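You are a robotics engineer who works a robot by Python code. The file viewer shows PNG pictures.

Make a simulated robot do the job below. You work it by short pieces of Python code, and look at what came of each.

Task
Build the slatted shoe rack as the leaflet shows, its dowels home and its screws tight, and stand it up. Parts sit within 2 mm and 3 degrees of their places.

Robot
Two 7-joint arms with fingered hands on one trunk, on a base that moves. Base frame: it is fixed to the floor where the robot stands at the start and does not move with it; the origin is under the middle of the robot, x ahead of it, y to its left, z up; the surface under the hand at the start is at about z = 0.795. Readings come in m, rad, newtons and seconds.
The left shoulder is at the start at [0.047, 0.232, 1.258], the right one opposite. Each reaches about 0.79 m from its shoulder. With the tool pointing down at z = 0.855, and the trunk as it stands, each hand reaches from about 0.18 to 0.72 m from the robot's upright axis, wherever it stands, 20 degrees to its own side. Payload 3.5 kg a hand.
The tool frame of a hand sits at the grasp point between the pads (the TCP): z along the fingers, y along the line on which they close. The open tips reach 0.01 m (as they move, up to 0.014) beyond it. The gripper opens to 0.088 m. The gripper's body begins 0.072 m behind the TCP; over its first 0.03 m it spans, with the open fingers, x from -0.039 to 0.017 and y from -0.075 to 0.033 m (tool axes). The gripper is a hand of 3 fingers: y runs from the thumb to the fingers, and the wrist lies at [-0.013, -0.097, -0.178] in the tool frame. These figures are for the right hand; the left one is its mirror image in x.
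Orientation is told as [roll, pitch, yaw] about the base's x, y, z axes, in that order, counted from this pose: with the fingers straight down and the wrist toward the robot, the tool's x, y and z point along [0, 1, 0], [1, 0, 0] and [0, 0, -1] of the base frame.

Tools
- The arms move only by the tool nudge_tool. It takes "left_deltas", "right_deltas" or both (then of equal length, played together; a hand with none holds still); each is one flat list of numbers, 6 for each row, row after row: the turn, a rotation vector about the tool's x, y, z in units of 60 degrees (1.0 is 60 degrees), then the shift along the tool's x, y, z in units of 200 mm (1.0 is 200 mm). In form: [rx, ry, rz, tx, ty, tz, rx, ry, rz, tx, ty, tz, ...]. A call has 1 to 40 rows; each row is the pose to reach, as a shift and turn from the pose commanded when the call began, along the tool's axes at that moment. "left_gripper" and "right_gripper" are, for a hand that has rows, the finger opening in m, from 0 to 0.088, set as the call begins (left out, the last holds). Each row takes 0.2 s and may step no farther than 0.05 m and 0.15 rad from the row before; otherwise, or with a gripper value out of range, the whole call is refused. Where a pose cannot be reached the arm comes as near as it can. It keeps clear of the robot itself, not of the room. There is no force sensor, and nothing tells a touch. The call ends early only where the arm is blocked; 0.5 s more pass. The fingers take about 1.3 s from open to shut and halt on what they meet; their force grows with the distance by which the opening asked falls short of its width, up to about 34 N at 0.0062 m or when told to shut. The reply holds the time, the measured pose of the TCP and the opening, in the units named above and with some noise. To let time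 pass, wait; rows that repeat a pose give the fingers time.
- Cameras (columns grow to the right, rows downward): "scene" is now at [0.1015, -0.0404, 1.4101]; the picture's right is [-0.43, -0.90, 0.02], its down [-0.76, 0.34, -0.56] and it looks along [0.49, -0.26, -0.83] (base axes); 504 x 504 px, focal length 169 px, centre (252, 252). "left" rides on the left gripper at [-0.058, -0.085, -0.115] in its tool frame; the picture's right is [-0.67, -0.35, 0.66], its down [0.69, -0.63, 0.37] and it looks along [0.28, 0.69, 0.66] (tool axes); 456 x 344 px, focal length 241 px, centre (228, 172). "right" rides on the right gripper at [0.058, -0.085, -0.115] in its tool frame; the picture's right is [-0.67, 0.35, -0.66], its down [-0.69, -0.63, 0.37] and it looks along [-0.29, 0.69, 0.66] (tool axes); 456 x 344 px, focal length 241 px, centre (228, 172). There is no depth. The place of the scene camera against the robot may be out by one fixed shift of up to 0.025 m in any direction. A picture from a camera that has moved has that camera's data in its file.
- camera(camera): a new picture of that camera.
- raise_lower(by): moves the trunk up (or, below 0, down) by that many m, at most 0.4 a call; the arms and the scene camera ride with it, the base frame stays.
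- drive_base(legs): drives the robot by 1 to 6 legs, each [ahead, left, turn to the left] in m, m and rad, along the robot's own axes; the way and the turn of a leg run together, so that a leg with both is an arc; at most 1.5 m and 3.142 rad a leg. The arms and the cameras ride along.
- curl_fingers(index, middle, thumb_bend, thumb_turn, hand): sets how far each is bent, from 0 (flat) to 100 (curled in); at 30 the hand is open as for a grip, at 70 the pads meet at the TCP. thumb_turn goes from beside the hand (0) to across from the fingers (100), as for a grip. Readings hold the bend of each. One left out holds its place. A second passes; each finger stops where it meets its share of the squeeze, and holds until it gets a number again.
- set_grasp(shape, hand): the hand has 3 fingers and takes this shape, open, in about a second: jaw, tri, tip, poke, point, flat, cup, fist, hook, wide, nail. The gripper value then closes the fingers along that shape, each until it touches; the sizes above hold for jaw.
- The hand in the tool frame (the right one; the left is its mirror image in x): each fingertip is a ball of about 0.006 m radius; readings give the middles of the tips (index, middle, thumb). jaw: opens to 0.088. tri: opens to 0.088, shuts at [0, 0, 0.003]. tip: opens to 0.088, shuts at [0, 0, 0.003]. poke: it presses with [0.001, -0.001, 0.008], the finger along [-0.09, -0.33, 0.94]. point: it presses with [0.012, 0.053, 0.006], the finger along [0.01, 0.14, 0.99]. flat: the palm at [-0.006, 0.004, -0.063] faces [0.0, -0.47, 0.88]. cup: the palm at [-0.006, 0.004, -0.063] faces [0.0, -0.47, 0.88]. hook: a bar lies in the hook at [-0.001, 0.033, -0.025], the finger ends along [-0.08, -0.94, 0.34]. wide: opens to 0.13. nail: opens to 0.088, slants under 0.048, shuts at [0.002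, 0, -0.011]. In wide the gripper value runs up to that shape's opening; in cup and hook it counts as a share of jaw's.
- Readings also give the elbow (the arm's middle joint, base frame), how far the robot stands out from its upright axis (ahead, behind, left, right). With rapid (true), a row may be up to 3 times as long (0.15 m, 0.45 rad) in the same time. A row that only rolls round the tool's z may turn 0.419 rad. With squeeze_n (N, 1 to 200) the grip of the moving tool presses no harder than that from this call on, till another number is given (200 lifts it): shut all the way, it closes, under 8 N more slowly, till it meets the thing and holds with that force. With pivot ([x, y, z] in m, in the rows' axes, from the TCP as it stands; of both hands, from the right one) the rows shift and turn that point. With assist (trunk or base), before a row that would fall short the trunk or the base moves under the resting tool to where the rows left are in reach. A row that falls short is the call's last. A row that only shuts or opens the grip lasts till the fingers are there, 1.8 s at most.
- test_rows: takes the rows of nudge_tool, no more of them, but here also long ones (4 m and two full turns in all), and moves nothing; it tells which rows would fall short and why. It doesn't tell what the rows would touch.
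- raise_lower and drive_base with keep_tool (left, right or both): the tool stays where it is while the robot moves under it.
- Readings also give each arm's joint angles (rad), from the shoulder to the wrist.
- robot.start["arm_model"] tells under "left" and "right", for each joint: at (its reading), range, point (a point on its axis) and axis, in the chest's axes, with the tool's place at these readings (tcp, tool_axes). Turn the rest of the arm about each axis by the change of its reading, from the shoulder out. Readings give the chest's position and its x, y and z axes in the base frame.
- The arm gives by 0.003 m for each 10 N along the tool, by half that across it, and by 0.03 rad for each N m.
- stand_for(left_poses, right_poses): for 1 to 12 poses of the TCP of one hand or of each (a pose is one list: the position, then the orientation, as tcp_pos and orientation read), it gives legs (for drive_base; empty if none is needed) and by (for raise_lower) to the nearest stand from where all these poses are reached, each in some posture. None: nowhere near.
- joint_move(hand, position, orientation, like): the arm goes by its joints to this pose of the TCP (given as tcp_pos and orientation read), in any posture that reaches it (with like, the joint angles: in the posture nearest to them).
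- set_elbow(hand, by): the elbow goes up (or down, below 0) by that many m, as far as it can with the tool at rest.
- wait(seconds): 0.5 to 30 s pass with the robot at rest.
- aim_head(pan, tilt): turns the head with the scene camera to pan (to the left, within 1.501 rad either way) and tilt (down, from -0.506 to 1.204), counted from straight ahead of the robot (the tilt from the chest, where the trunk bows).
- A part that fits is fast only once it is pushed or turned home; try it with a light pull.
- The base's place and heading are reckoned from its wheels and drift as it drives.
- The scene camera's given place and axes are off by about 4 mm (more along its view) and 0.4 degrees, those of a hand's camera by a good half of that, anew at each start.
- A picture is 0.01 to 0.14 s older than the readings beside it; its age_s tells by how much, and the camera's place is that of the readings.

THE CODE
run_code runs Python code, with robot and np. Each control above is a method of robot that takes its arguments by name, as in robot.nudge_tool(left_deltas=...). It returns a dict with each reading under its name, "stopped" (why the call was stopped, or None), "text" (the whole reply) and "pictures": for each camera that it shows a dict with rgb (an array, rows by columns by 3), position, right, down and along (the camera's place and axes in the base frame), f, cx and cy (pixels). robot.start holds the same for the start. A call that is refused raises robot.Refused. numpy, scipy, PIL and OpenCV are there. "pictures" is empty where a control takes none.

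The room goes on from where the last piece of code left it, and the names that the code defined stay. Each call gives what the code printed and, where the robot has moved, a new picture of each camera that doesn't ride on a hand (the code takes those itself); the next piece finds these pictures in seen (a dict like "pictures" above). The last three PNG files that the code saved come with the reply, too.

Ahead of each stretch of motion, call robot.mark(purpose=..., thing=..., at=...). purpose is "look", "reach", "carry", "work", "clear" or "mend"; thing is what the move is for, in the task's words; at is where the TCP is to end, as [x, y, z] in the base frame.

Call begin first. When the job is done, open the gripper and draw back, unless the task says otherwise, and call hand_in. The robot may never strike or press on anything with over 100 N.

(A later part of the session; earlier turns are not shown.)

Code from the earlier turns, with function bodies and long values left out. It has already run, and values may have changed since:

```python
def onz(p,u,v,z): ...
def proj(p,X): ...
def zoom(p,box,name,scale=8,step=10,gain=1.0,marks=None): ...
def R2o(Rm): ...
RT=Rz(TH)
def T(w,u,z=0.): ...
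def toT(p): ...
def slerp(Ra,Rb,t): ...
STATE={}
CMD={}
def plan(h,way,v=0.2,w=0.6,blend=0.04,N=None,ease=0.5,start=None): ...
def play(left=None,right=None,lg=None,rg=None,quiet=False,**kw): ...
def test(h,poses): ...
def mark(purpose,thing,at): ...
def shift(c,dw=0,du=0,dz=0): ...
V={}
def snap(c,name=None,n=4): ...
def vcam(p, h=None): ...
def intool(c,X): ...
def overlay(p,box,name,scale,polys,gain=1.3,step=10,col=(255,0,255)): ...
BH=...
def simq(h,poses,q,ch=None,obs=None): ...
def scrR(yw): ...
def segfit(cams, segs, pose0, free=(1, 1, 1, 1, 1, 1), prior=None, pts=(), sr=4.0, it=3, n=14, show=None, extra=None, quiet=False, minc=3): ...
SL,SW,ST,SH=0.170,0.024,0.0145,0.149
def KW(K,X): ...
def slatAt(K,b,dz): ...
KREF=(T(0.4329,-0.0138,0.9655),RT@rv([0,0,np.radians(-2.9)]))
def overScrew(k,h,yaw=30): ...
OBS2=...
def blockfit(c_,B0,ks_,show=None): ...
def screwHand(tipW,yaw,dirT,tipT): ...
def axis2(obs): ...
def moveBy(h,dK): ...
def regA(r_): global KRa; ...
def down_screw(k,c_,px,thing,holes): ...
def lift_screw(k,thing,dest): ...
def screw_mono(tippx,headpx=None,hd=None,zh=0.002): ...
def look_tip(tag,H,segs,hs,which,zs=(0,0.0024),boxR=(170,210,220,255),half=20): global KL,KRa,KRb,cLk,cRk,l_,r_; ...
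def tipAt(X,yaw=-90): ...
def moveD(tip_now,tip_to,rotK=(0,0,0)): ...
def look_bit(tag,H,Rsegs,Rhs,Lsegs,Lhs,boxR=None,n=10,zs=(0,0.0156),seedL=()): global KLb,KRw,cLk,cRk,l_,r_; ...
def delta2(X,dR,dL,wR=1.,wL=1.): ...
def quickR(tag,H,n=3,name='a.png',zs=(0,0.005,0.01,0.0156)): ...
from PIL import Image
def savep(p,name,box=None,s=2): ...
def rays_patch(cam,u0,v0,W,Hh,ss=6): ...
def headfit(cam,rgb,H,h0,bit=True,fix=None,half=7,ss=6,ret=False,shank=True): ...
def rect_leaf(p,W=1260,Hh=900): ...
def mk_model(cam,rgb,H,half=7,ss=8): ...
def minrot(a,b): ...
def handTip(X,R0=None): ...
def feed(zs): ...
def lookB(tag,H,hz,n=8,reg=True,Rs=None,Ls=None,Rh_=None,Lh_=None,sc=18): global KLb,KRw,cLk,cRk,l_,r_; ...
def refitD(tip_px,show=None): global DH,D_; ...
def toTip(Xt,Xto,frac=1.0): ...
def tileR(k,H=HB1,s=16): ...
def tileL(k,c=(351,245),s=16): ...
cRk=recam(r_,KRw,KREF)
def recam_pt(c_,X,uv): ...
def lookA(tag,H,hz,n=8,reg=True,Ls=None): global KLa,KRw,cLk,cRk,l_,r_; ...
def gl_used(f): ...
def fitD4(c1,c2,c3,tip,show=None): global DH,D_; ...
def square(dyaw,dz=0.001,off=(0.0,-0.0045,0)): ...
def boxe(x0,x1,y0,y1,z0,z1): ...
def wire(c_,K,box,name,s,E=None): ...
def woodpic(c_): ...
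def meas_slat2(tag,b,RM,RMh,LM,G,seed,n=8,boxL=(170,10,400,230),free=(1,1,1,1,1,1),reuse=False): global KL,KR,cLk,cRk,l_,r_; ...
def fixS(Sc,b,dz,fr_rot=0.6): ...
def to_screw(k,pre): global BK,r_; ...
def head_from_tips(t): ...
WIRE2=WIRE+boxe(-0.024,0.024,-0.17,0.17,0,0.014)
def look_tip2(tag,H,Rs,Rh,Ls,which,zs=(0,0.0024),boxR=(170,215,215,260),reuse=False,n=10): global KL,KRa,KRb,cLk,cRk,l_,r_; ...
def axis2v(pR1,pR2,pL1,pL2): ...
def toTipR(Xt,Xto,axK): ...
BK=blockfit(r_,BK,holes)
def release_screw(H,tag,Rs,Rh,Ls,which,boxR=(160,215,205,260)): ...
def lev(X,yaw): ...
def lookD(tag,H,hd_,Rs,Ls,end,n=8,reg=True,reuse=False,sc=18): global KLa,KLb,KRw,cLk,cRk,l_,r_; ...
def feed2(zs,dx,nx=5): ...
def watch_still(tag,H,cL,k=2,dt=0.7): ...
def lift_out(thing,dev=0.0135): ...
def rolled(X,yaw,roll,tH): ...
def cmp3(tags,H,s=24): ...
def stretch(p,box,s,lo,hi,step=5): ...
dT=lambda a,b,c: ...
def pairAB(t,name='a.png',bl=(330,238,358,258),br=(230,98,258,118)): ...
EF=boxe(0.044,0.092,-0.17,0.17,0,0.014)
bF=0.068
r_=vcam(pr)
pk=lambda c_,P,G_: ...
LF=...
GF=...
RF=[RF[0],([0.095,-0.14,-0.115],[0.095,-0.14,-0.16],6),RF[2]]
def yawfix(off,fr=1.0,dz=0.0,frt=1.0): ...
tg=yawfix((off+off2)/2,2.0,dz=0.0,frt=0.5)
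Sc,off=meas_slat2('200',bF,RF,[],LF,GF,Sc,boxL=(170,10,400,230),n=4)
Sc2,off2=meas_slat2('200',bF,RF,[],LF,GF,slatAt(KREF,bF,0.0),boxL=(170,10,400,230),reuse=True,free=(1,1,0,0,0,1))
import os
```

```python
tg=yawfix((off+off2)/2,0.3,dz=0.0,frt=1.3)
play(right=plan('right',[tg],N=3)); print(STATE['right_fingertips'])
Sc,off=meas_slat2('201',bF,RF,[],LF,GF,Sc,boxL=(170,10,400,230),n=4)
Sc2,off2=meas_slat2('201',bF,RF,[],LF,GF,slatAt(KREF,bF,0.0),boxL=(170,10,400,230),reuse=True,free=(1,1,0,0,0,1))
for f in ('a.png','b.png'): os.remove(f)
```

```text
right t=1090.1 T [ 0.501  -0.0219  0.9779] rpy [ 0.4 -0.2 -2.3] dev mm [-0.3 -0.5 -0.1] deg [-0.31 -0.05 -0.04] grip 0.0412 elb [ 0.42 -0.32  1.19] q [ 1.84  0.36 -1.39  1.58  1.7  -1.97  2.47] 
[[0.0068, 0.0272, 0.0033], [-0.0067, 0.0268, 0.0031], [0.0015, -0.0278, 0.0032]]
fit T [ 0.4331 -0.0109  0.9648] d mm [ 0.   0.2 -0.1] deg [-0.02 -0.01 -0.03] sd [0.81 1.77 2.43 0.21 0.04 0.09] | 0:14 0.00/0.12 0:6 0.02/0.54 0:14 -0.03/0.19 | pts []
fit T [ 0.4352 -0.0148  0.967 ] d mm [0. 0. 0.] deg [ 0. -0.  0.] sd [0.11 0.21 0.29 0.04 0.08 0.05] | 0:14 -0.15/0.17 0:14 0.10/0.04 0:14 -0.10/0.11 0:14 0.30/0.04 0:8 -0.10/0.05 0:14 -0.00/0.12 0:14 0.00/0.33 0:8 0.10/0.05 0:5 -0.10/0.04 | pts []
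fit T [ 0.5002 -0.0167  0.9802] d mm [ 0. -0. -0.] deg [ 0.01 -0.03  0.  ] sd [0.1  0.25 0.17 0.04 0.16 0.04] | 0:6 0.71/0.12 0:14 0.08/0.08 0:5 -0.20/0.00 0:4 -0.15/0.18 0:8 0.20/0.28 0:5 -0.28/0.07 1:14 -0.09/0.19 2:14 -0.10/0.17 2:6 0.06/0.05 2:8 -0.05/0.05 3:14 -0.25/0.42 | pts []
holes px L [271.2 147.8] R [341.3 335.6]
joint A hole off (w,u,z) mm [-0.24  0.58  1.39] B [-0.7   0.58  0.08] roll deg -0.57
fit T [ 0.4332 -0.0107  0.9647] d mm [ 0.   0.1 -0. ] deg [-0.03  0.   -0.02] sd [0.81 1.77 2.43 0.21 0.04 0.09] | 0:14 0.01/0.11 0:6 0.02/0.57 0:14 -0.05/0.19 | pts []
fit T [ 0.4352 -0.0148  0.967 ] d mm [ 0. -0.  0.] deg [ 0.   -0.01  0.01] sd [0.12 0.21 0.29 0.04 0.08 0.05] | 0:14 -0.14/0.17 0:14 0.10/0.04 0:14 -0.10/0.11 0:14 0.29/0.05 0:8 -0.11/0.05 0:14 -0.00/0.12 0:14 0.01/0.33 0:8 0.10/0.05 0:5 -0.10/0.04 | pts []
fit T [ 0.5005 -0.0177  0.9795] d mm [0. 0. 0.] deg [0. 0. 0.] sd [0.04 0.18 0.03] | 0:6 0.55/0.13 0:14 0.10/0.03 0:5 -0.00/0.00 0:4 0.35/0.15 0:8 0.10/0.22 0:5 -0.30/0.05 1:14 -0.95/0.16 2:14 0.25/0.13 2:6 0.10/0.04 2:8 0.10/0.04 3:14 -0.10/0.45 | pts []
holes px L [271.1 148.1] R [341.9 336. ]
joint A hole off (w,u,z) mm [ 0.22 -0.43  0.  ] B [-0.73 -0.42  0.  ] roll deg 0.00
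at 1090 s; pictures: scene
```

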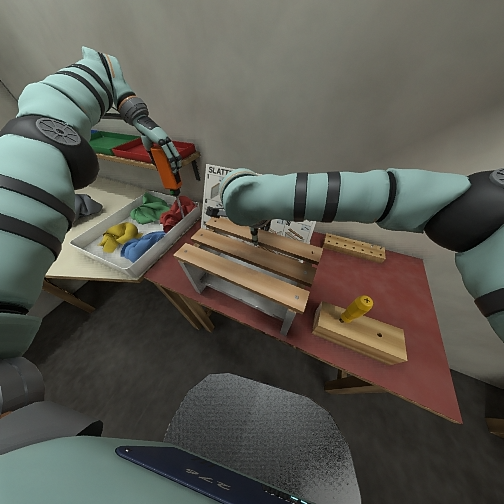

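```python
c0_=CMD['right']; mark('clear','far slat',c0_[0]+[0,0,0.036])
play(right=[c0_,c0_,c0_]+plan('right',[shift(c0_,dz=0.036)],v=0.07),rg=0.056); print(STATE['right_fingertips'])
Sc2,off2=meas_slat2('202',bF,RF,[],LF,GF,slatAt(KREF,bF,0.0),boxL=(170,10,400,230),free=(1,1,0,0,0,1))
```

```text
right t=1092.9 T [ 0.5004 -0.0214  1.013 ] rpy [ 0.4 -0.2 -2.3] dev mm [-0.9 -0.  -1. ] deg [-0.31 -0.05 -0.04] grip 0.0555 elb [ 0.42 -0.32  1.21] q [ 1.89  0.38 -1.34  1.58  1.78 -2.03  2.46] 
[[0.0068, 0.0337, 0.003], [-0.007, 0.0341, 0.003], [0.0, -0.0349, 0.0027]]
fit T [ 0.4331 -0.0107  0.9651] d mm [ 0.   0.2 -0. ] deg [-0.01  0.01 -0.01] sd [0.65 1.67 2.48 0.21 0.06 0.08] | 0:14 0.00/0.04 0:5 -0.01/0.52 0:14 -0.01/0.05 | pts []
fit T [ 0.4353 -0.0149  0.9668] d mm [ 0. -0. -0.] deg [ 0.   -0.    0.01] sd [0.11 0.21 0.28 0.04 0.08 0.05] | 0:14 -0.09/0.15 0:14 0.11/0.05 0:14 -0.10/0.12 0:14 0.30/0.05 0:8 -0.10/0.04 0:14 -0.00/0.10 0:14 0.00/0.06 0:8 0.10/0.05 0:5 -0.10/0.04 | pts []
fit T [ 0.5001 -0.0174  0.9795] d mm [-0.  0.  0.] deg [ 0.  0. -0.] sd [0.04 0.15 0.03] | 0:6 0.38/0.08 0:14 0.10/0.07 0:5 -0.03/0.05 0:5 0.20/0.16 0:8 0.20/0.31 0:5 -0.32/0.08 1:14 -0.65/0.19 2:14 0.20/0.12 2:6 0.04/0.05 2:8 0.10/0.06 3:14 -0.10/0.43 | pts []
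holes px L [271.5 148. ] R [304.1 332.4]
joint A hole off (w,u,z) mm [-0.51 -0.22  0.  ] B [-0.8  -0.22  0.  ] roll deg 0.00
at 1093 s; pictures: scene, a.png, b.png
```

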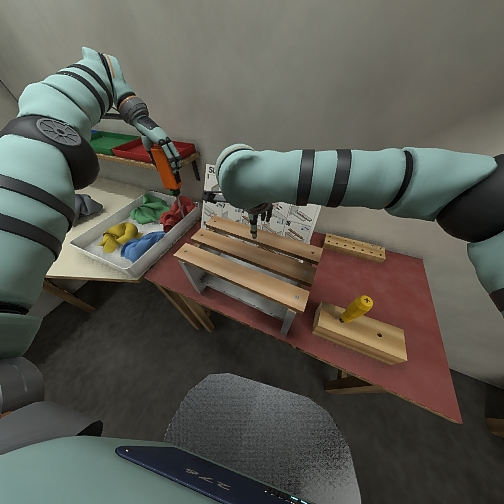

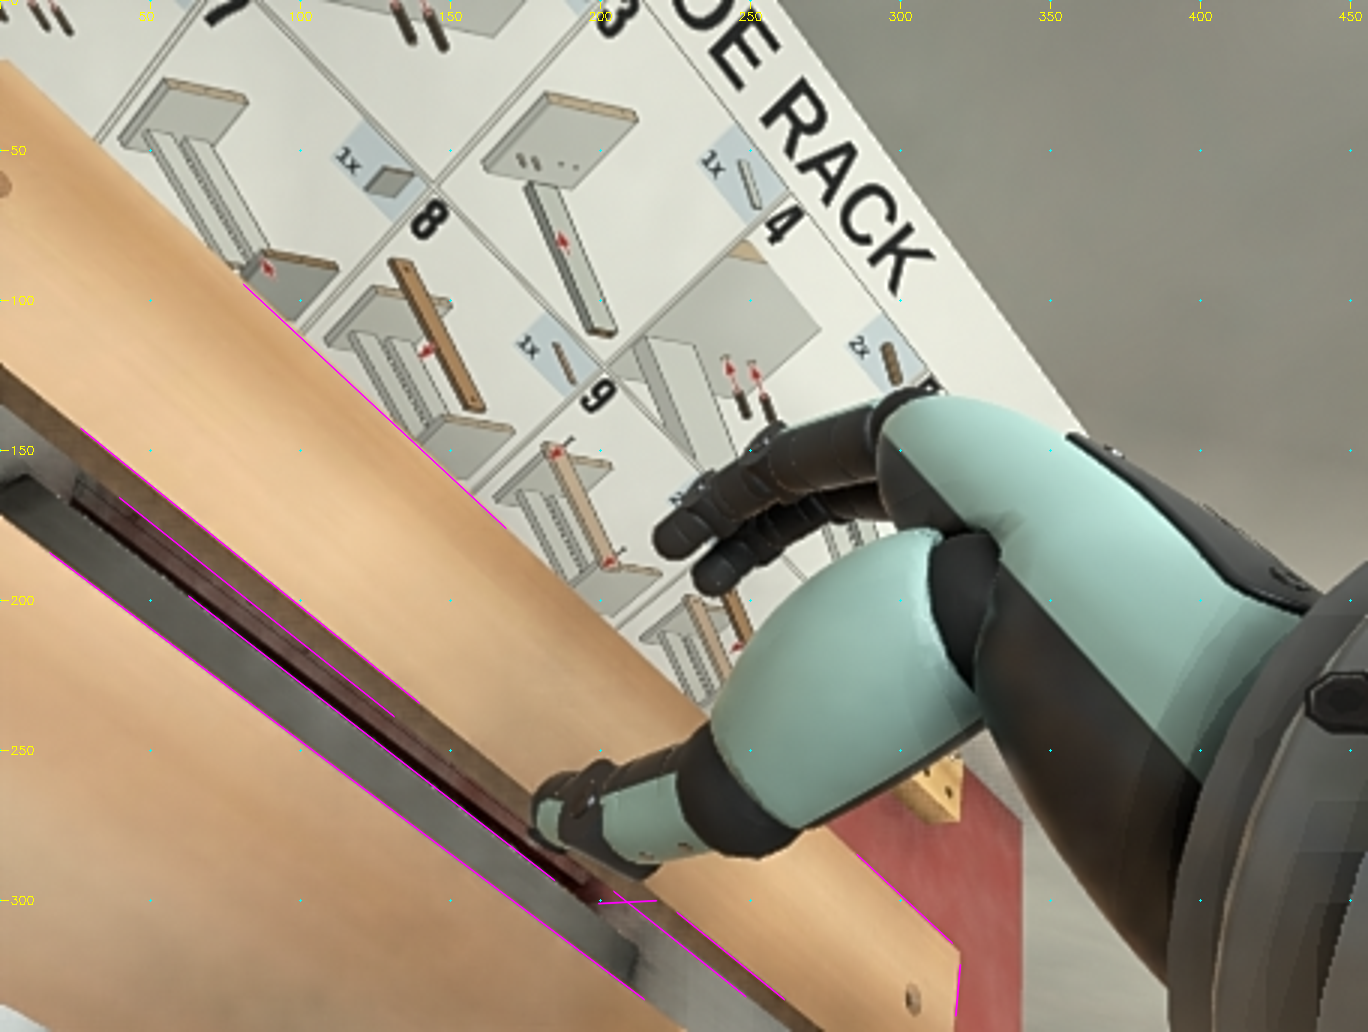

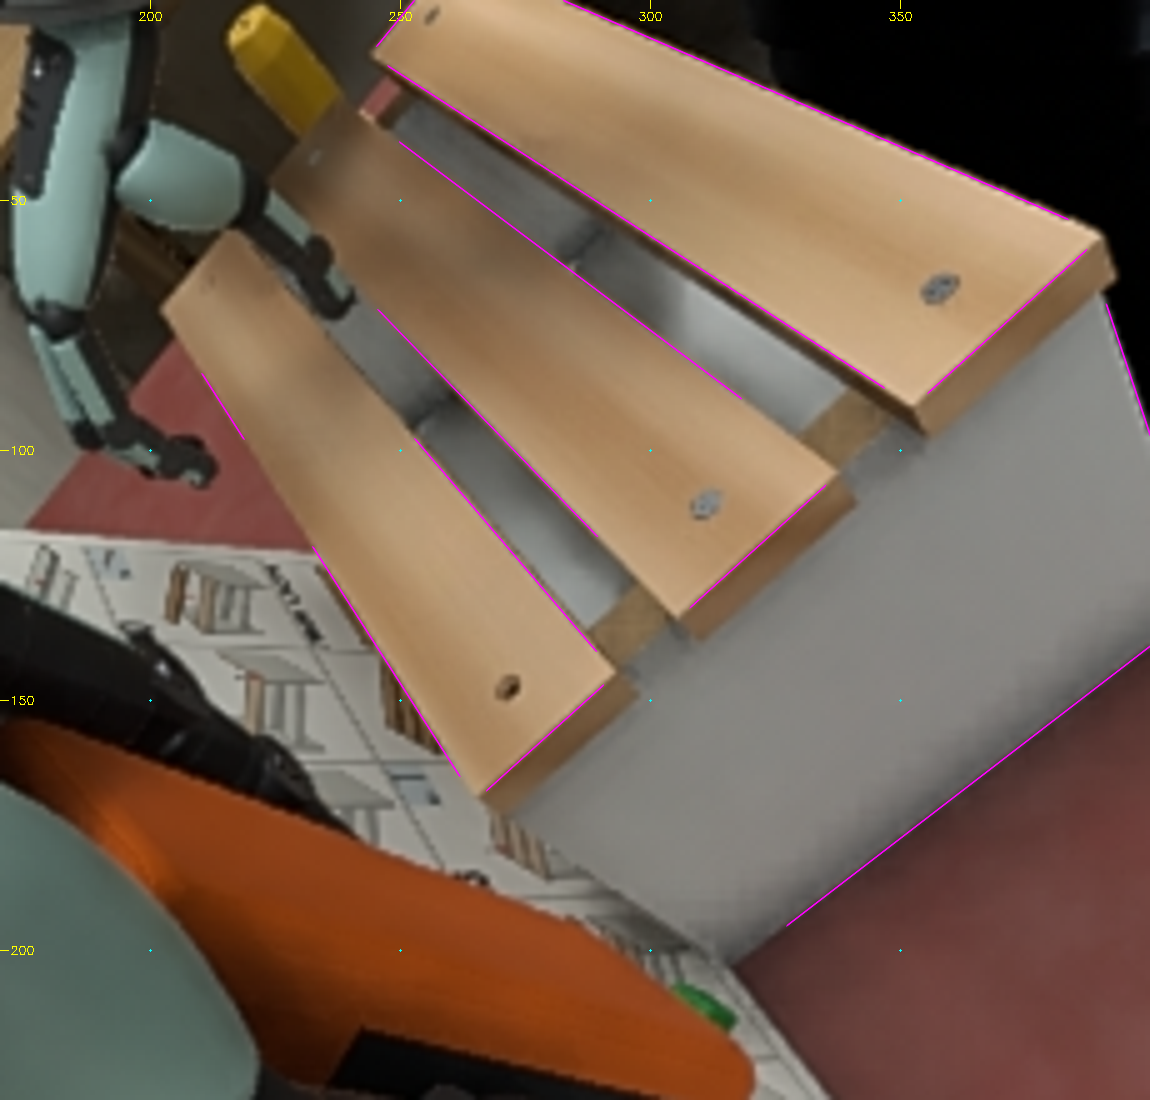

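```python
SF=Sc2; HA3=KW(SF,[-SH,0,0]); HB3=KW(SF,[SH,0,0]); print(toT(HA3),toT(HB3))
pre=[(T(0.51,-0.13,1.055),scrR(10)),(T(0.585,-0.28,1.02),scrR(25)),(T(0.715,-0.345,0.915),scrR(30))]
rows=plan('right',pre+[overScrew('s5',0.026)],v=0.2); print(len(rows)); test('right',rows); print(simq('right',rows,np.array(STATE['right_joint angles']),obs=OBS2))
zoom(V['ov_s4'],(100,120,340,320),'a.png',scale=5,gain=1.3,marks=proj(vcam(V['ov_s4']),[KW(BK,BH[k]) for k in BH]))
```

```text
[0.5078 0.1314 0.9795] [ 0.4925 -0.1662  0.9795]
16
every row is in reach
right fingertips at the last pose, as now bent (base frame): [[0.636, -0.563, 0.856], [0.64, -0.577, 0.857], [0.571, -0.585, 0.851]]
(array([ 1.1232,  0.9217, -0.8957,  1.0694,  1.5239, -0.8889,  0.1844]), {'e': 0.0, 'm': 0.452, 'yellow': 0.123, 'A': 0.145, 'B': 0.064, 'leaf': 0.091, 'body': 0.2}, array([ 0.39, -0.54,  1.06]))
at 1093 s; pictures: scene, a.png
```

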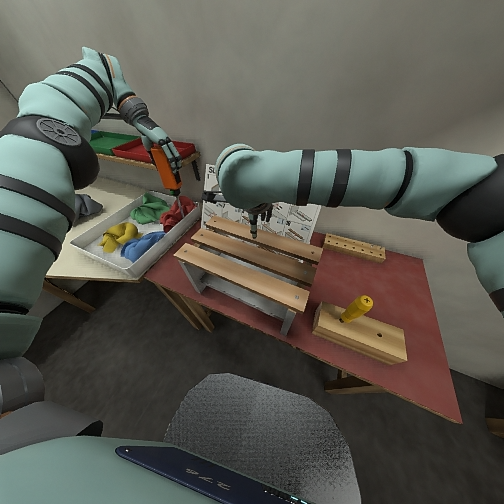

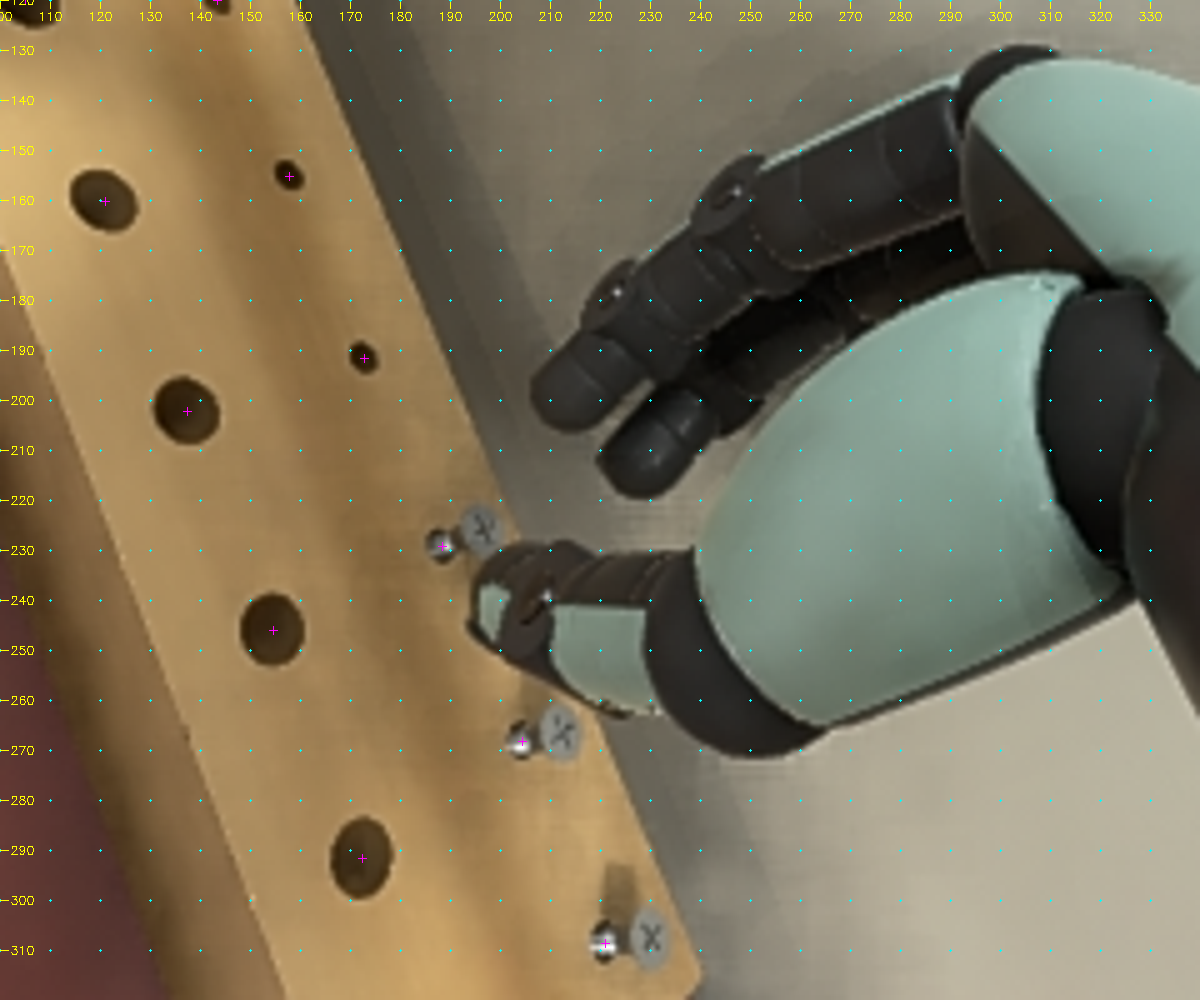

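```python
pr=to_screw('s5',pre)
holes5=['d3','d4','d5','d6','d7','s2','s3','s4']
BK=blockfit(r_,BK,holes5)
zoom(pr,(165,195,235,260),'a.png',scale=14,gain=1.4,marks=proj(r_,[KW(BK,BH['s5']),KW(BK,BH['s5']+[0,0,0.0082])]))
```

```text
right t=1097.0 T [ 0.7462 -0.3746  0.8581] rpy [-2.3 -4.5 30.1] dev mm [-1.9  0.5  0.7] deg [ 0.23 -0.09 -0.02] grip 0.0154 elb [ 0.39 -0.55  1.06] q [ 1.13  0.95 -0.91  1.12  1.51 -0.89  0.23] 
radii [np.float64(4.46), np.float64(4.48), np.float64(4.48), np.float64(4.47), np.float64(4.49), np.float64(2.43), np.float64(2.41), np.float64(2.49)]
fit T [ 0.7196 -0.2243  0.8235] d mm [-0.2 -0.1 -0.1] deg [0.  0.  0.3] sd [0.14 0.05 0.13 0.06] |  | pts [[-0.0, 0.1], [-0.0, 0.0], [-0.0, 0.0], [-0.0, -0.0], [-0.0, 0.0], [0.1, -0.0], [-0.0, -0.0], [0.1, -0.1]]
at 1097 s; pictures: scene, a.png
```

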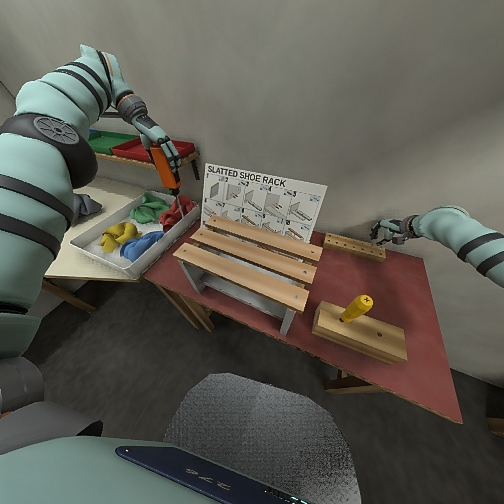

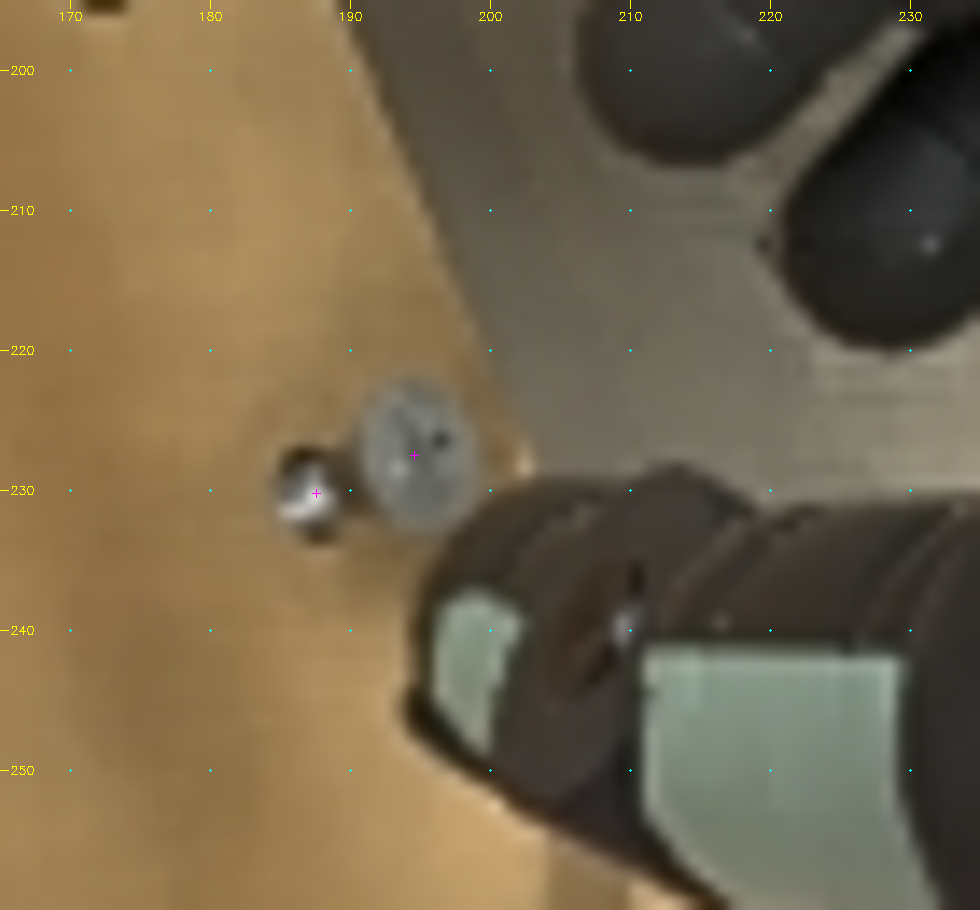

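```python
down_screw('s5',r_,(195.0,227.6),'screw',['d4','d5','d6','d7','s2','s3','s4'])
```

```text
lean mm [ 0.3 -0.2  8.2]
right t=1098.5 T [ 0.7496 -0.3747  0.8363] rpy [-2.3 -4.6 29.9] dev mm [-1.7  0.5  4.5] deg [ 0.29 -0.19 -0.13] grip 0.0157 elb [ 0.39 -0.54  1.05] q [ 1.11  0.89 -0.91  1.04  1.5  -0.84  0.16] 
radii [np.float64(4.46), np.float64(4.5), np.float64(4.48), np.float64(4.49), np.float64(2.43), np.float64(2.41), np.float64(2.41)]
fit T [ 0.72   -0.2254  0.8251] d mm [ 0.1 -0.1 -0.7] deg [0.  0.  0.5] sd [0.17 0.05 0.12 0.07] |  | pts [[-0.0, 0.0], [-0.1, 0.0], [-0.0, -0.1], [0.1, 0.0], [0.1, 0.1], [-0.0, -0.0], [0.0, -0.0]]
hole in tool [-0.0002 -0.0013  0.0111] [[0.0071, 0.014, 0.0042], [-0.0072, 0.0141, 0.0034], [-0.0001, -0.0142, 0.0027]]
at 1099 s; pictures: scene, a.png
```

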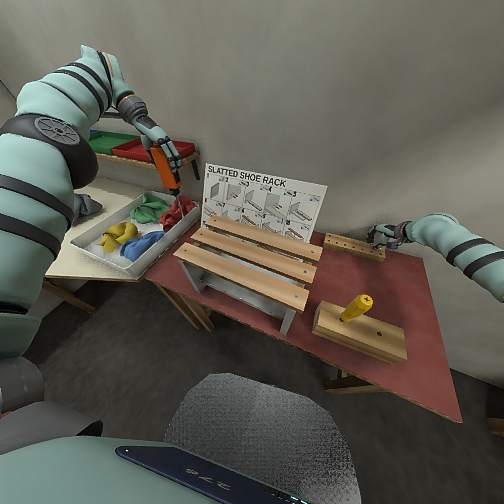

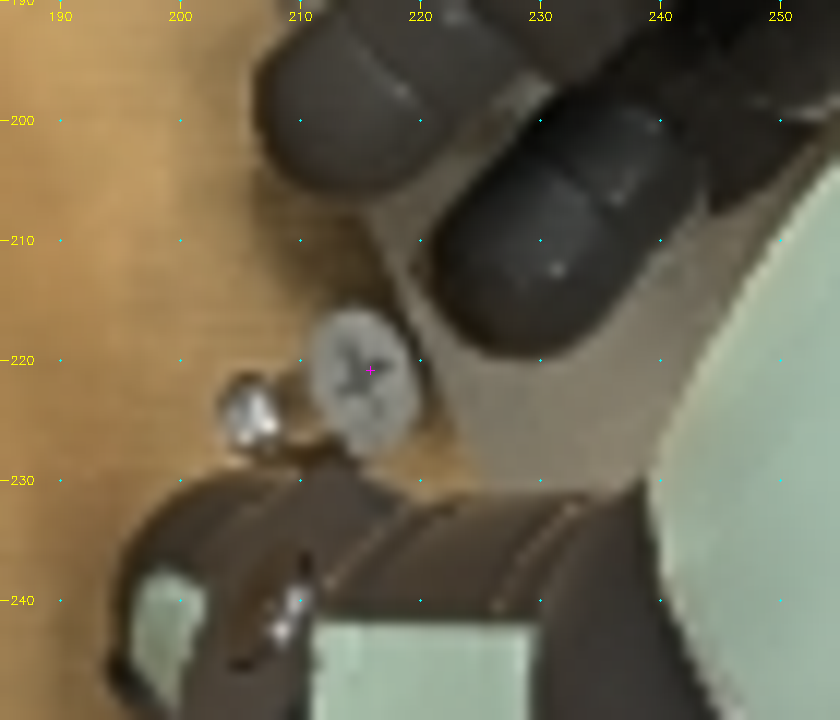

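```python
for k in [k for k in V if k.startswith('down_s')]:
    p=V[k]; c_=vcam(p); kk=k.split('_')[1][:2]
    print(k,toT(p['tcp'][0]).round(4),'dev',((toT(p['tcp'][0])-toT(p['cmd'][0]))*1e3).round(1))
ims=[zoom(V[k],(195,195,240,245),None,scale=9,gain=1.7,marks=[(215.7,219.8)]) for k in ('down_s3','down_s4','down_s5')]
Image.fromarray(np.hstack(ims)).save('a.png')
print(intool(r_,onz(r_,215.4,221.6,KW(BK,[0,0,0.0082])[2]+0.0016)))
r=robot.camera(camera='right'); print(STATE['right_tcp_pos'])
```

```text
down_s2 [ 0.7486 -0.2854  0.8347] dev [-1.   2.2  4.6]
down_s3 [ 0.7499 -0.3138  0.8352] dev [-0.6  1.3  2.7]
down_s4 [ 0.7517 -0.344   0.8344] dev [-0.1  0.3  1. ]
down_s5 [ 0.7496 -0.3747  0.8363] dev [-1.7  0.5  4.5]
[-0.0131  0.0167  0.0268]
[0.6073, -0.5775, 0.8363]
at 1099 s; pictures: a.png
```

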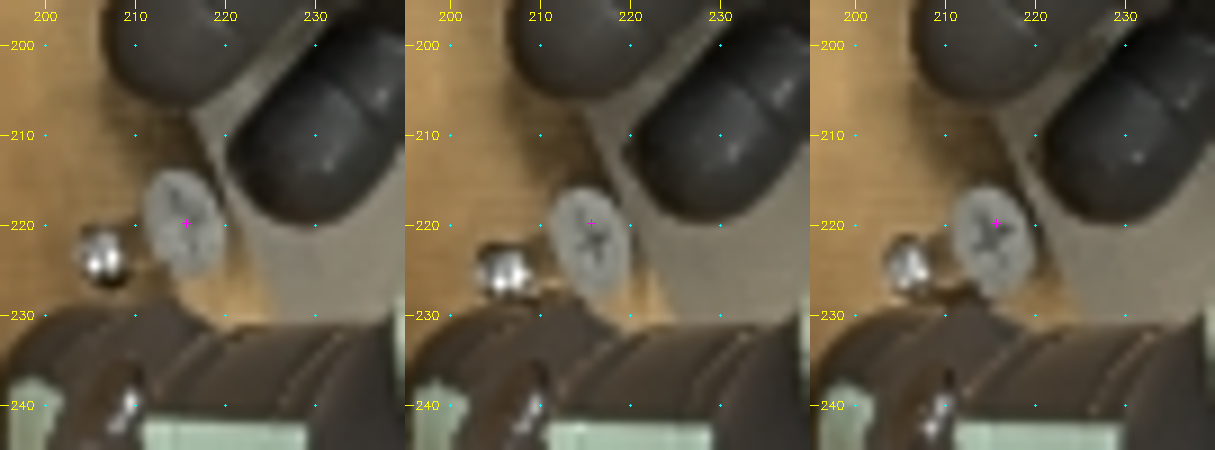

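```python
c0_=CMD['right']; up=shift(c0_,dz=0.0025)
play(right=[up],quiet=True)
lift_screw('s5','screw',HA3+[0,0,0.02])
```

```text
right t=1100.3 T [ 0.751  -0.374   0.8343] rpy [-2.3 -4.5 29.9] dev mm [-0.3  1.3  0. ] deg [ 0.23 -0.09 -0.13] grip 0.0001 elb [ 0.39 -0.54  1.05] q [ 1.11  0.9  -0.91  1.05  1.5  -0.84  0.17] 
[[0.0066, 0.005, 0.0039], [-0.0059, 0.0056, 0.0029], [-0.0003, -0.0072, 0.0034]]
right t=1102.1 T [ 0.7513 -0.3749  0.8685] rpy [-2.5 -4.5 30.1] dev mm [ 0.1  0.3 -0.8] deg [ 0.09 -0.18  0.02] grip 0.0001 elb [ 0.39 -0.55  1.07] q [ 1.14  0.95 -0.9   1.11  1.53 -0.92  0.22] 
[[0.0072, 0.0068, 0.0023], [-0.0063, 0.0075, 0.0037], [-0.0001, -0.0044, 0.0031]]
at 1102 s; pictures: scene, a.png
```

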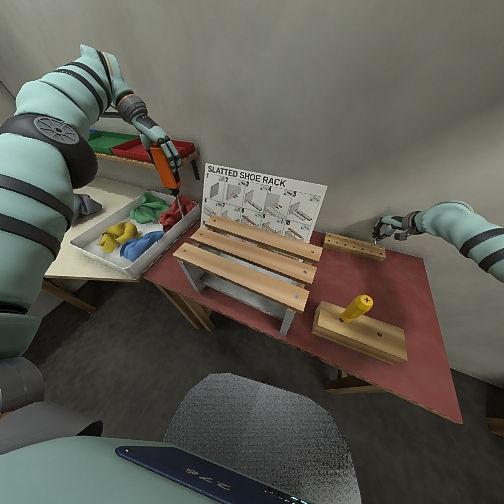

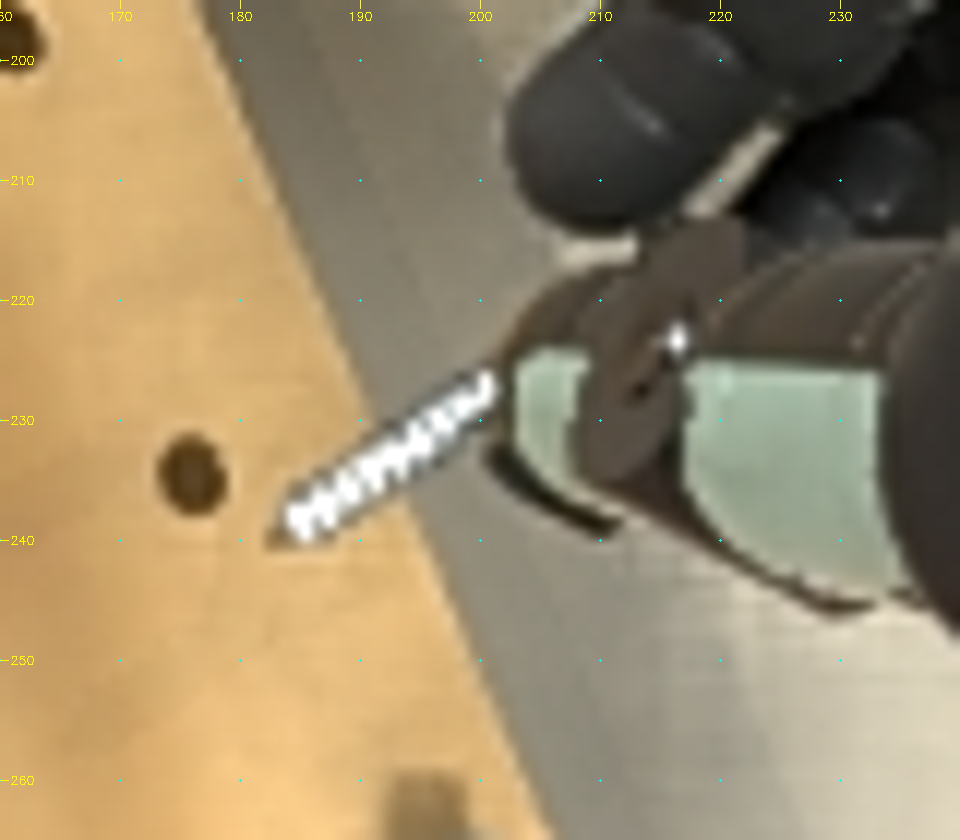

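```python
hd5,tp5,dir5=screw_mono((182.0,240.7),(216,217.5),zh=0.001)
tgA=screwHand(HA3+[0,0,0.012],60,dir5,tp5); print(toT(tgA[0]),np.degrees(R2o(RT.T@tgA[1])))
R_=CMD['right'][1]
way=[(T(0.715,-0.345,0.93),R_),(T(0.585,-0.28,1.04),slerp(R_,tgA[1],0.25)),(T(0.51,-0.1,1.065),slerp(R_,tgA[1],0.6)),(tgA[0]+dT(-0.003,-0.05,0.025),slerp(R_,tgA[1],0.95)),tgA]
rows=plan('right',way,v=0.2); print(len(rows)); test('right',rows); print(simq('right',rows,np.array(STATE['right_joint angles']),obs=OBS2))
print([toT(p+Rm@tp5).round(3).tolist() for p,Rm in rows])
```

```text
head [0.0009 0.001  0.001 ] tip [ 0.0025 -0.0125  0.0277] dir [ 0.054 -0.452  0.891]
[0.5079 0.1297 1.022 ] [ -3.4482 -26.8538  60.8234]
20
every row is in reach
right fingertips at the last pose, as now bent (base frame): [[0.524, -0.014, 1.021], [0.533, -0.024, 1.022], [0.521, -0.026, 1.016]]
(array([ 1.568 ,  0.2149, -1.0842,  1.4233,  0.8646, -1.0179,  1.0728]), {'e': 0.0, 'm': 0.399, 'yellow': 0.044, 'A': 0.04, 'B': 0.076, 'leaf': 0.101, 'body': 0.202}, array([ 0.42, -0.3 ,  1.1 ]))
[[0.738, -0.376, 0.847], [0.727, -0.367, 0.865], [0.708, -0.353, 0.893], [0.684, -0.338, 0.92], [0.656, -0.324, 0.943], [0.629, -0.31, 0.967], [0.602, -0.295, 0.99], [0.577, -0.272, 1.009], [0.56, -0.238, 1.017], [0.546, -0.201, 1.021], [0.531, -0.165, 1.026], [0.517, -0.128, 1.031], [0.508, -0.09, 1.032], [0.506, -0.051, 1.03], [0.505, -0.011, 1.026], [0.505, 0.029, 1.022], [0.505, 0.068, 1.016], [0.506, 0.104, 1.005], [0.507, 0.124, 0.995], [0.508, 0.131, 0.992]]
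at 1102 s; pictures: scene
```

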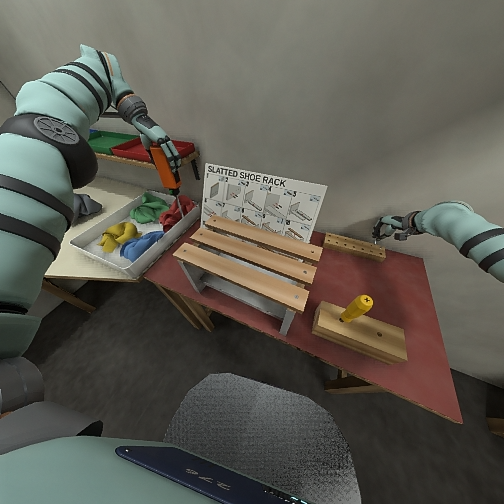

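```python
for yw in (20,30,40,50,60,75):
    tg_=screwHand(HA3+[0,0,0.012],yw,dir5,tp5); lo=screwHand(HA3+[0,0,-0.014],yw,dir5,tp5)
    way=[(T(0.715,-0.345,0.93),R_),(T(0.585,-0.28,1.04),slerp(R_,tg_[1],0.25)),(T(0.51,-0.1,1.065),slerp(R_,tg_[1],0.6)),(tg_[0]+dT(-0.003,-0.05,0.025),slerp(R_,tg_[1],0.95)),tg_,lo]
    rows=plan('right',way,v=0.2); print(yw,simq('right',rows,np.array(STATE['right_joint angles']),obs=OBS2))
```

```text
20 (array([ 1.7995, -0.0411, -1.3446,  1.1978,  0.9599, -1.7128,  2.0586]), {'e': 0.0, 'm': 0.36, 'yellow': 0.096, 'A': 0.015, 'B': 0.076, 'leaf': 0.1, 'body': 0.168}, array([ 0.38, -0.22,  1.14]))
30 (array([ 1.7253,  0.0462, -1.2986,  1.3158,  0.8413, -1.5528,  1.8738]), {'e': 0.0, 'm': 0.365, 'yellow': 0.074, 'A': 0.015, 'B': 0.076, 'leaf': 0.1, 'body': 0.174}, array([ 0.39, -0.24,  1.12]))
40 (array([ 1.6492,  0.1162, -1.2409,  1.3898,  0.7572, -1.3683,  1.6515]), {'e': 0.0, 'm': 0.369, 'yellow': 0.055, 'A': 0.015, 'B': 0.076, 'leaf': 0.1, 'body': 0.182}, array([ 0.41, -0.27,  1.11]))
50 (array([ 1.5769,  0.1677, -1.1739,  1.4224,  0.7328, -1.1723,  1.3888]), {'e': 0.0, 'm': 0.38, 'yellow': 0.039, 'A': 0.015, 'B': 0.076, 'leaf': 0.1, 'body': 0.191}, array([ 0.41, -0.29,  1.09]))
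60 (array([ 1.5199,  0.2014, -1.1078,  1.4145,  0.7982, -0.982 ,  1.0781]), {'e': 0.0, 'm': 0.399, 'yellow': 0.028, 'A': 0.015, 'B': 0.076, 'leaf': 0.1, 'body': 0.203}, array([ 0.42, -0.3 ,  1.08]))
75 (array([ 1.4823,  0.2233, -1.0341,  1.3269,  1.1302, -0.7631,  0.4873]), {'e': 0.0, 'm': 0.439, 'yellow': 0.023, 'A': 0.015, 'B': 0.075, 'leaf': 0.1, 'body': 0.213}, array([ 0.42, -0.31,  1.07]))
at 1102 s; pictures: none, as the robot has not moved
```

```python
tgA=screwHand(HA3+[0,0,0.012],45,dir5,tp5)
way=[(T(0.715,-0.345,0.93),R_),(T(0.585,-0.28,1.04),slerp(R_,tgA[1],0.25)),(T(0.51,-0.1,1.065),slerp(R_,tgA[1],0.6)),(tgA[0]+dT(-0.003,-0.05,0.025),slerp(R_,tgA[1],0.95)),tgA]
mark('carry','screw',tgA[0]); play(right=plan('right',way,v=0.2)); print(STATE['right_fingertips'])
pr=snap('right','R203',n=8); pl=snap('left','L203',n=8); r_=vcam(pr); l_=vcam(pl)
EK=WIRE2+boxe(-0.024,0.024,-0.17,0.17,0,0.014)+EF
wire(r_,KREF,(0,0,456,344),'a.png',3,E=boxe(-0.024,0.024,-0.17,0.17,0.014,0.014)+boxe(0.044,0.092,-0.17,0.17,0.014,0.014)+boxe(-0.092,-0.044,-0.17,0.17,0.014,0.014)); zoom(pl,(160,0,440,230),'b.png',scale=5,step=20,gain=1.3)
```

```text
right t=1106.5 T [0.507  0.1317 1.0227] rpy [ -3.6 -26.6  45.8] dev mm [-0.5  1.9  0.7] deg [-0.22  0.08 -0.05] grip 0.0001 elb [ 0.41 -0.28  1.12] q [ 1.65  0.14 -1.16  1.41  0.8  -1.31  1.5 ] 
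[[0.0072, 0.0068, 0.0023], [-0.0063, 0.0075, 0.0037], [0.0005, -0.004, 0.002]]
at 1107 s; pictures: scene, a.png, b.png
```

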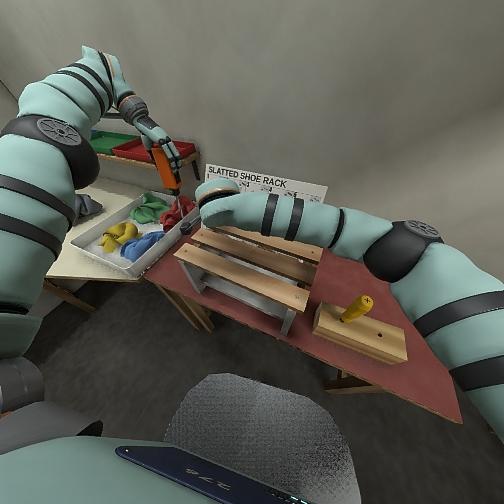

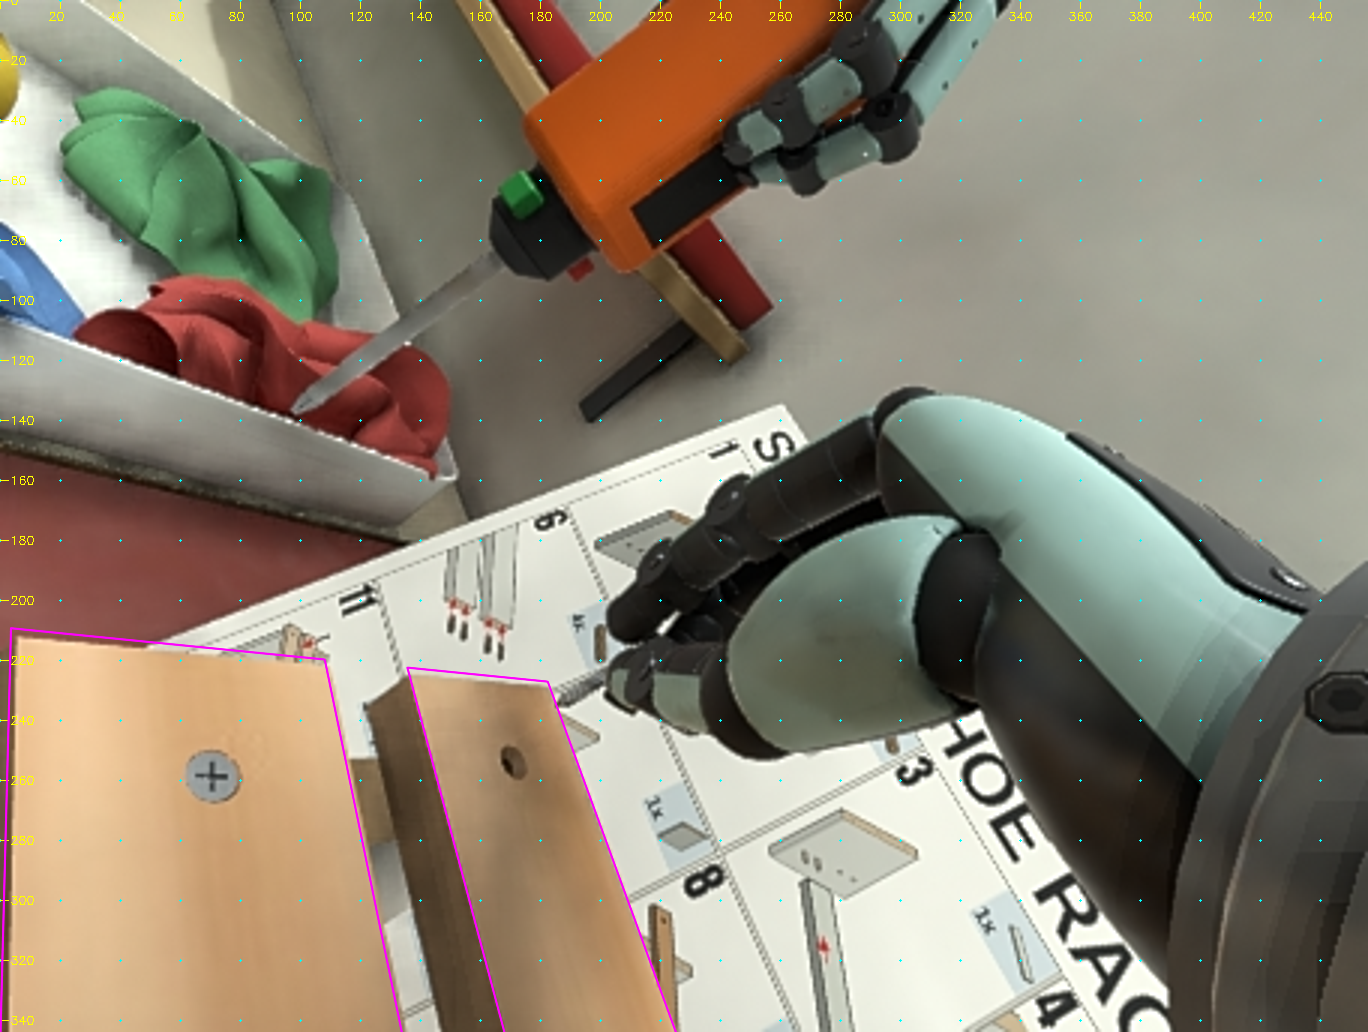

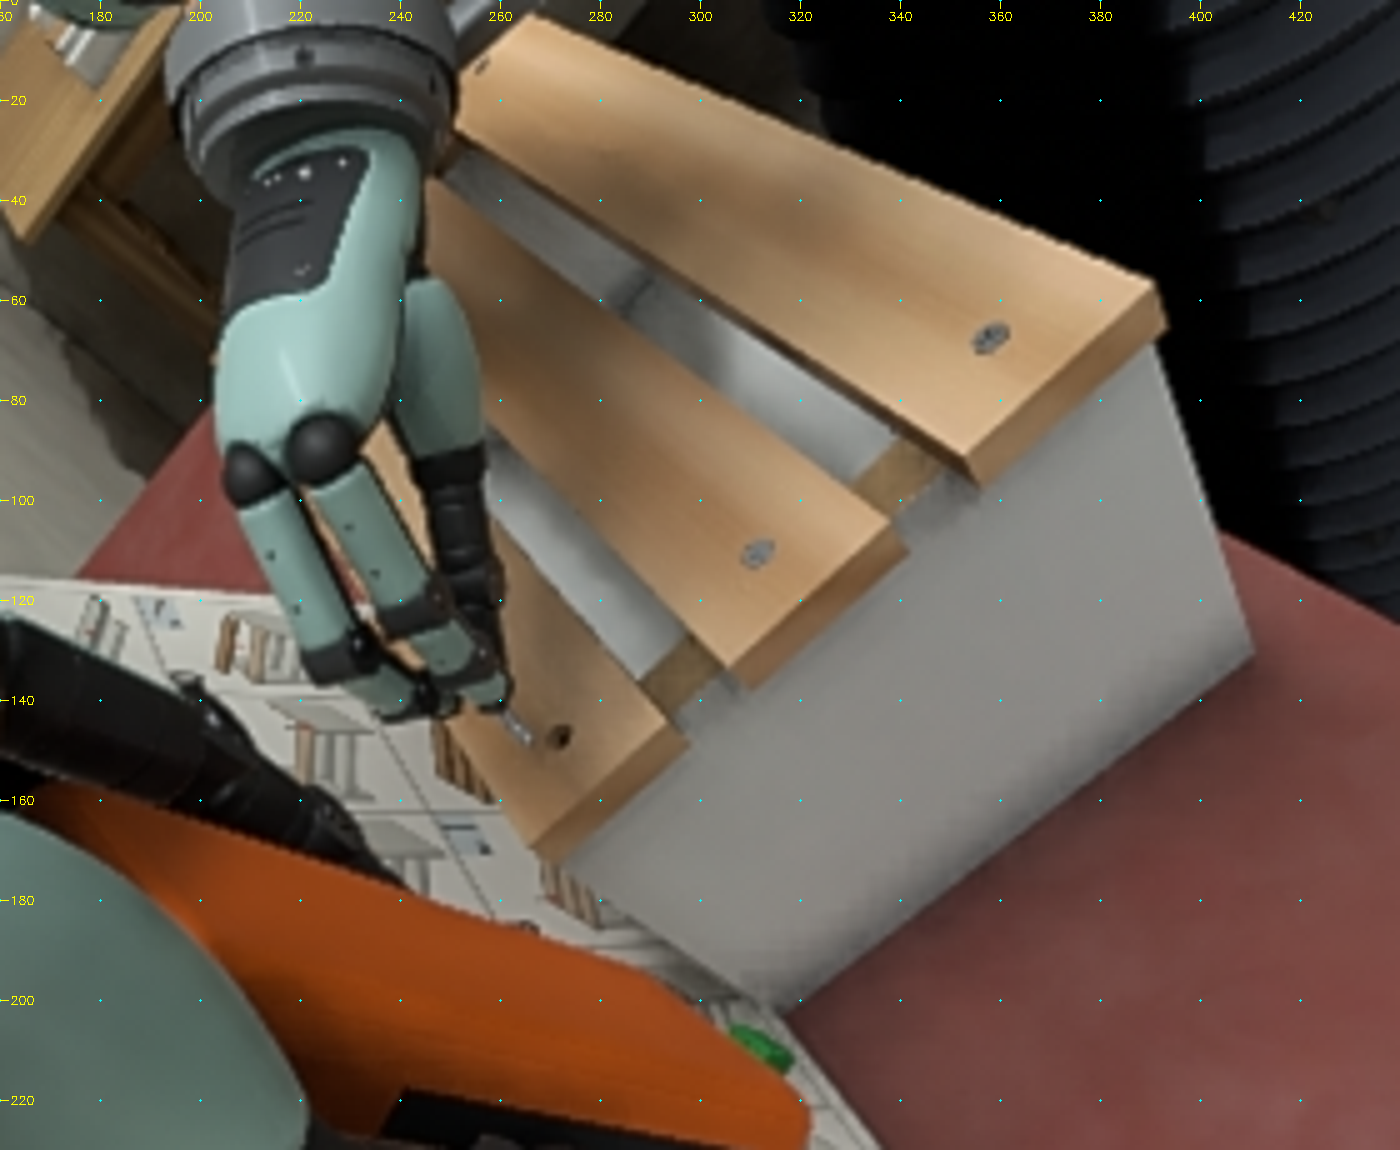

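```python
e=-0.0005
RA3=[([-0.024,0.165,0.014],[-0.024,0.115,0.014]),([0.024,0.135,0.014],[0.024,0.105,0.014],8),([-0.02,0.17,0.014],[-0.003,0.17,0.014],8),([0.044+e,0.165,0.014],[0.044+e,0.1,0.014]),([0.092+e,0.14,0.014],[0.092+e,0.09,0.014]),([0.048,0.1698,0.014],[0.088,0.1698,0.014]),([0.044+e,0.135,0.0],[0.044+e,0.1,0.0],8)]
LF2=[LF[0],LF[1],([-0.092,-0.1,0.014],[-0.092,0.16,0.014]),([-0.044,-0.08,0.014],[-0.044,0.16,0.014]),LF[4],([-0.024,-0.05,0.014],[-0.024,0.13,0.014]),([0.024,0.04,0.014],[0.024,0.13,0.014]),LF[7]]
KRa=segfit([r_],[RA3],KREF,pts=[(0,[0,0.149,0.014],(70.6,258.8),0.3)],prior=[.003]*3+[.004]*3,sr=5,quiet=True,it=2)
look_tip2('203',HA3,RA3,[],LF2,'A',zs=(0,0.0024,0.012),boxR=(162,215,207,260),reuse=True)
overlay(cRk,(0,180,260,344),'b.png',5,pk(cRk,KREF,RA3),step=20); print(proj(cRk,KW(KREF,[0,0.149,0.014])))
```

```text
fit T [ 0.4335 -0.0151  0.9662] d mm [-0.   0.   0.1] deg [-0.04 -0.01 -0.02] sd [0.19 0.16 0.3  0.13 0.1  0.08] | 0:6 0.05/0.19 0:7 -0.20/0.17 0:8 -0.03/0.14 0:13 0.10/0.09 0:14 0.00/0.38 0:14 -0.00/0.13 0:6 0.00/0.12 | pts []
fit T [ 0.436  -0.0144  0.9688] d mm [0.8 0.6 2. ] deg [-0.05 -0.03  0.01] sd [0.15 0.27 0.41 0.05 0.07 0.05] | 0:14 -0.09/0.12 0:14 0.01/0.07 0:14 -0.11/0.10 0:14 0.20/0.07 0:8 -0.09/0.04 0:14 -0.00/0.14 0:14 -0.10/0.29 0:8 0.06/0.05 | pts []
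[[0.0072, 0.0068, 0.0023], [-0.0063, 0.0075, 0.0037], [0.0005, -0.004, 0.002]]
[ 70.9531 258.0471]
at 1107 s; pictures: a.png, b.png
```

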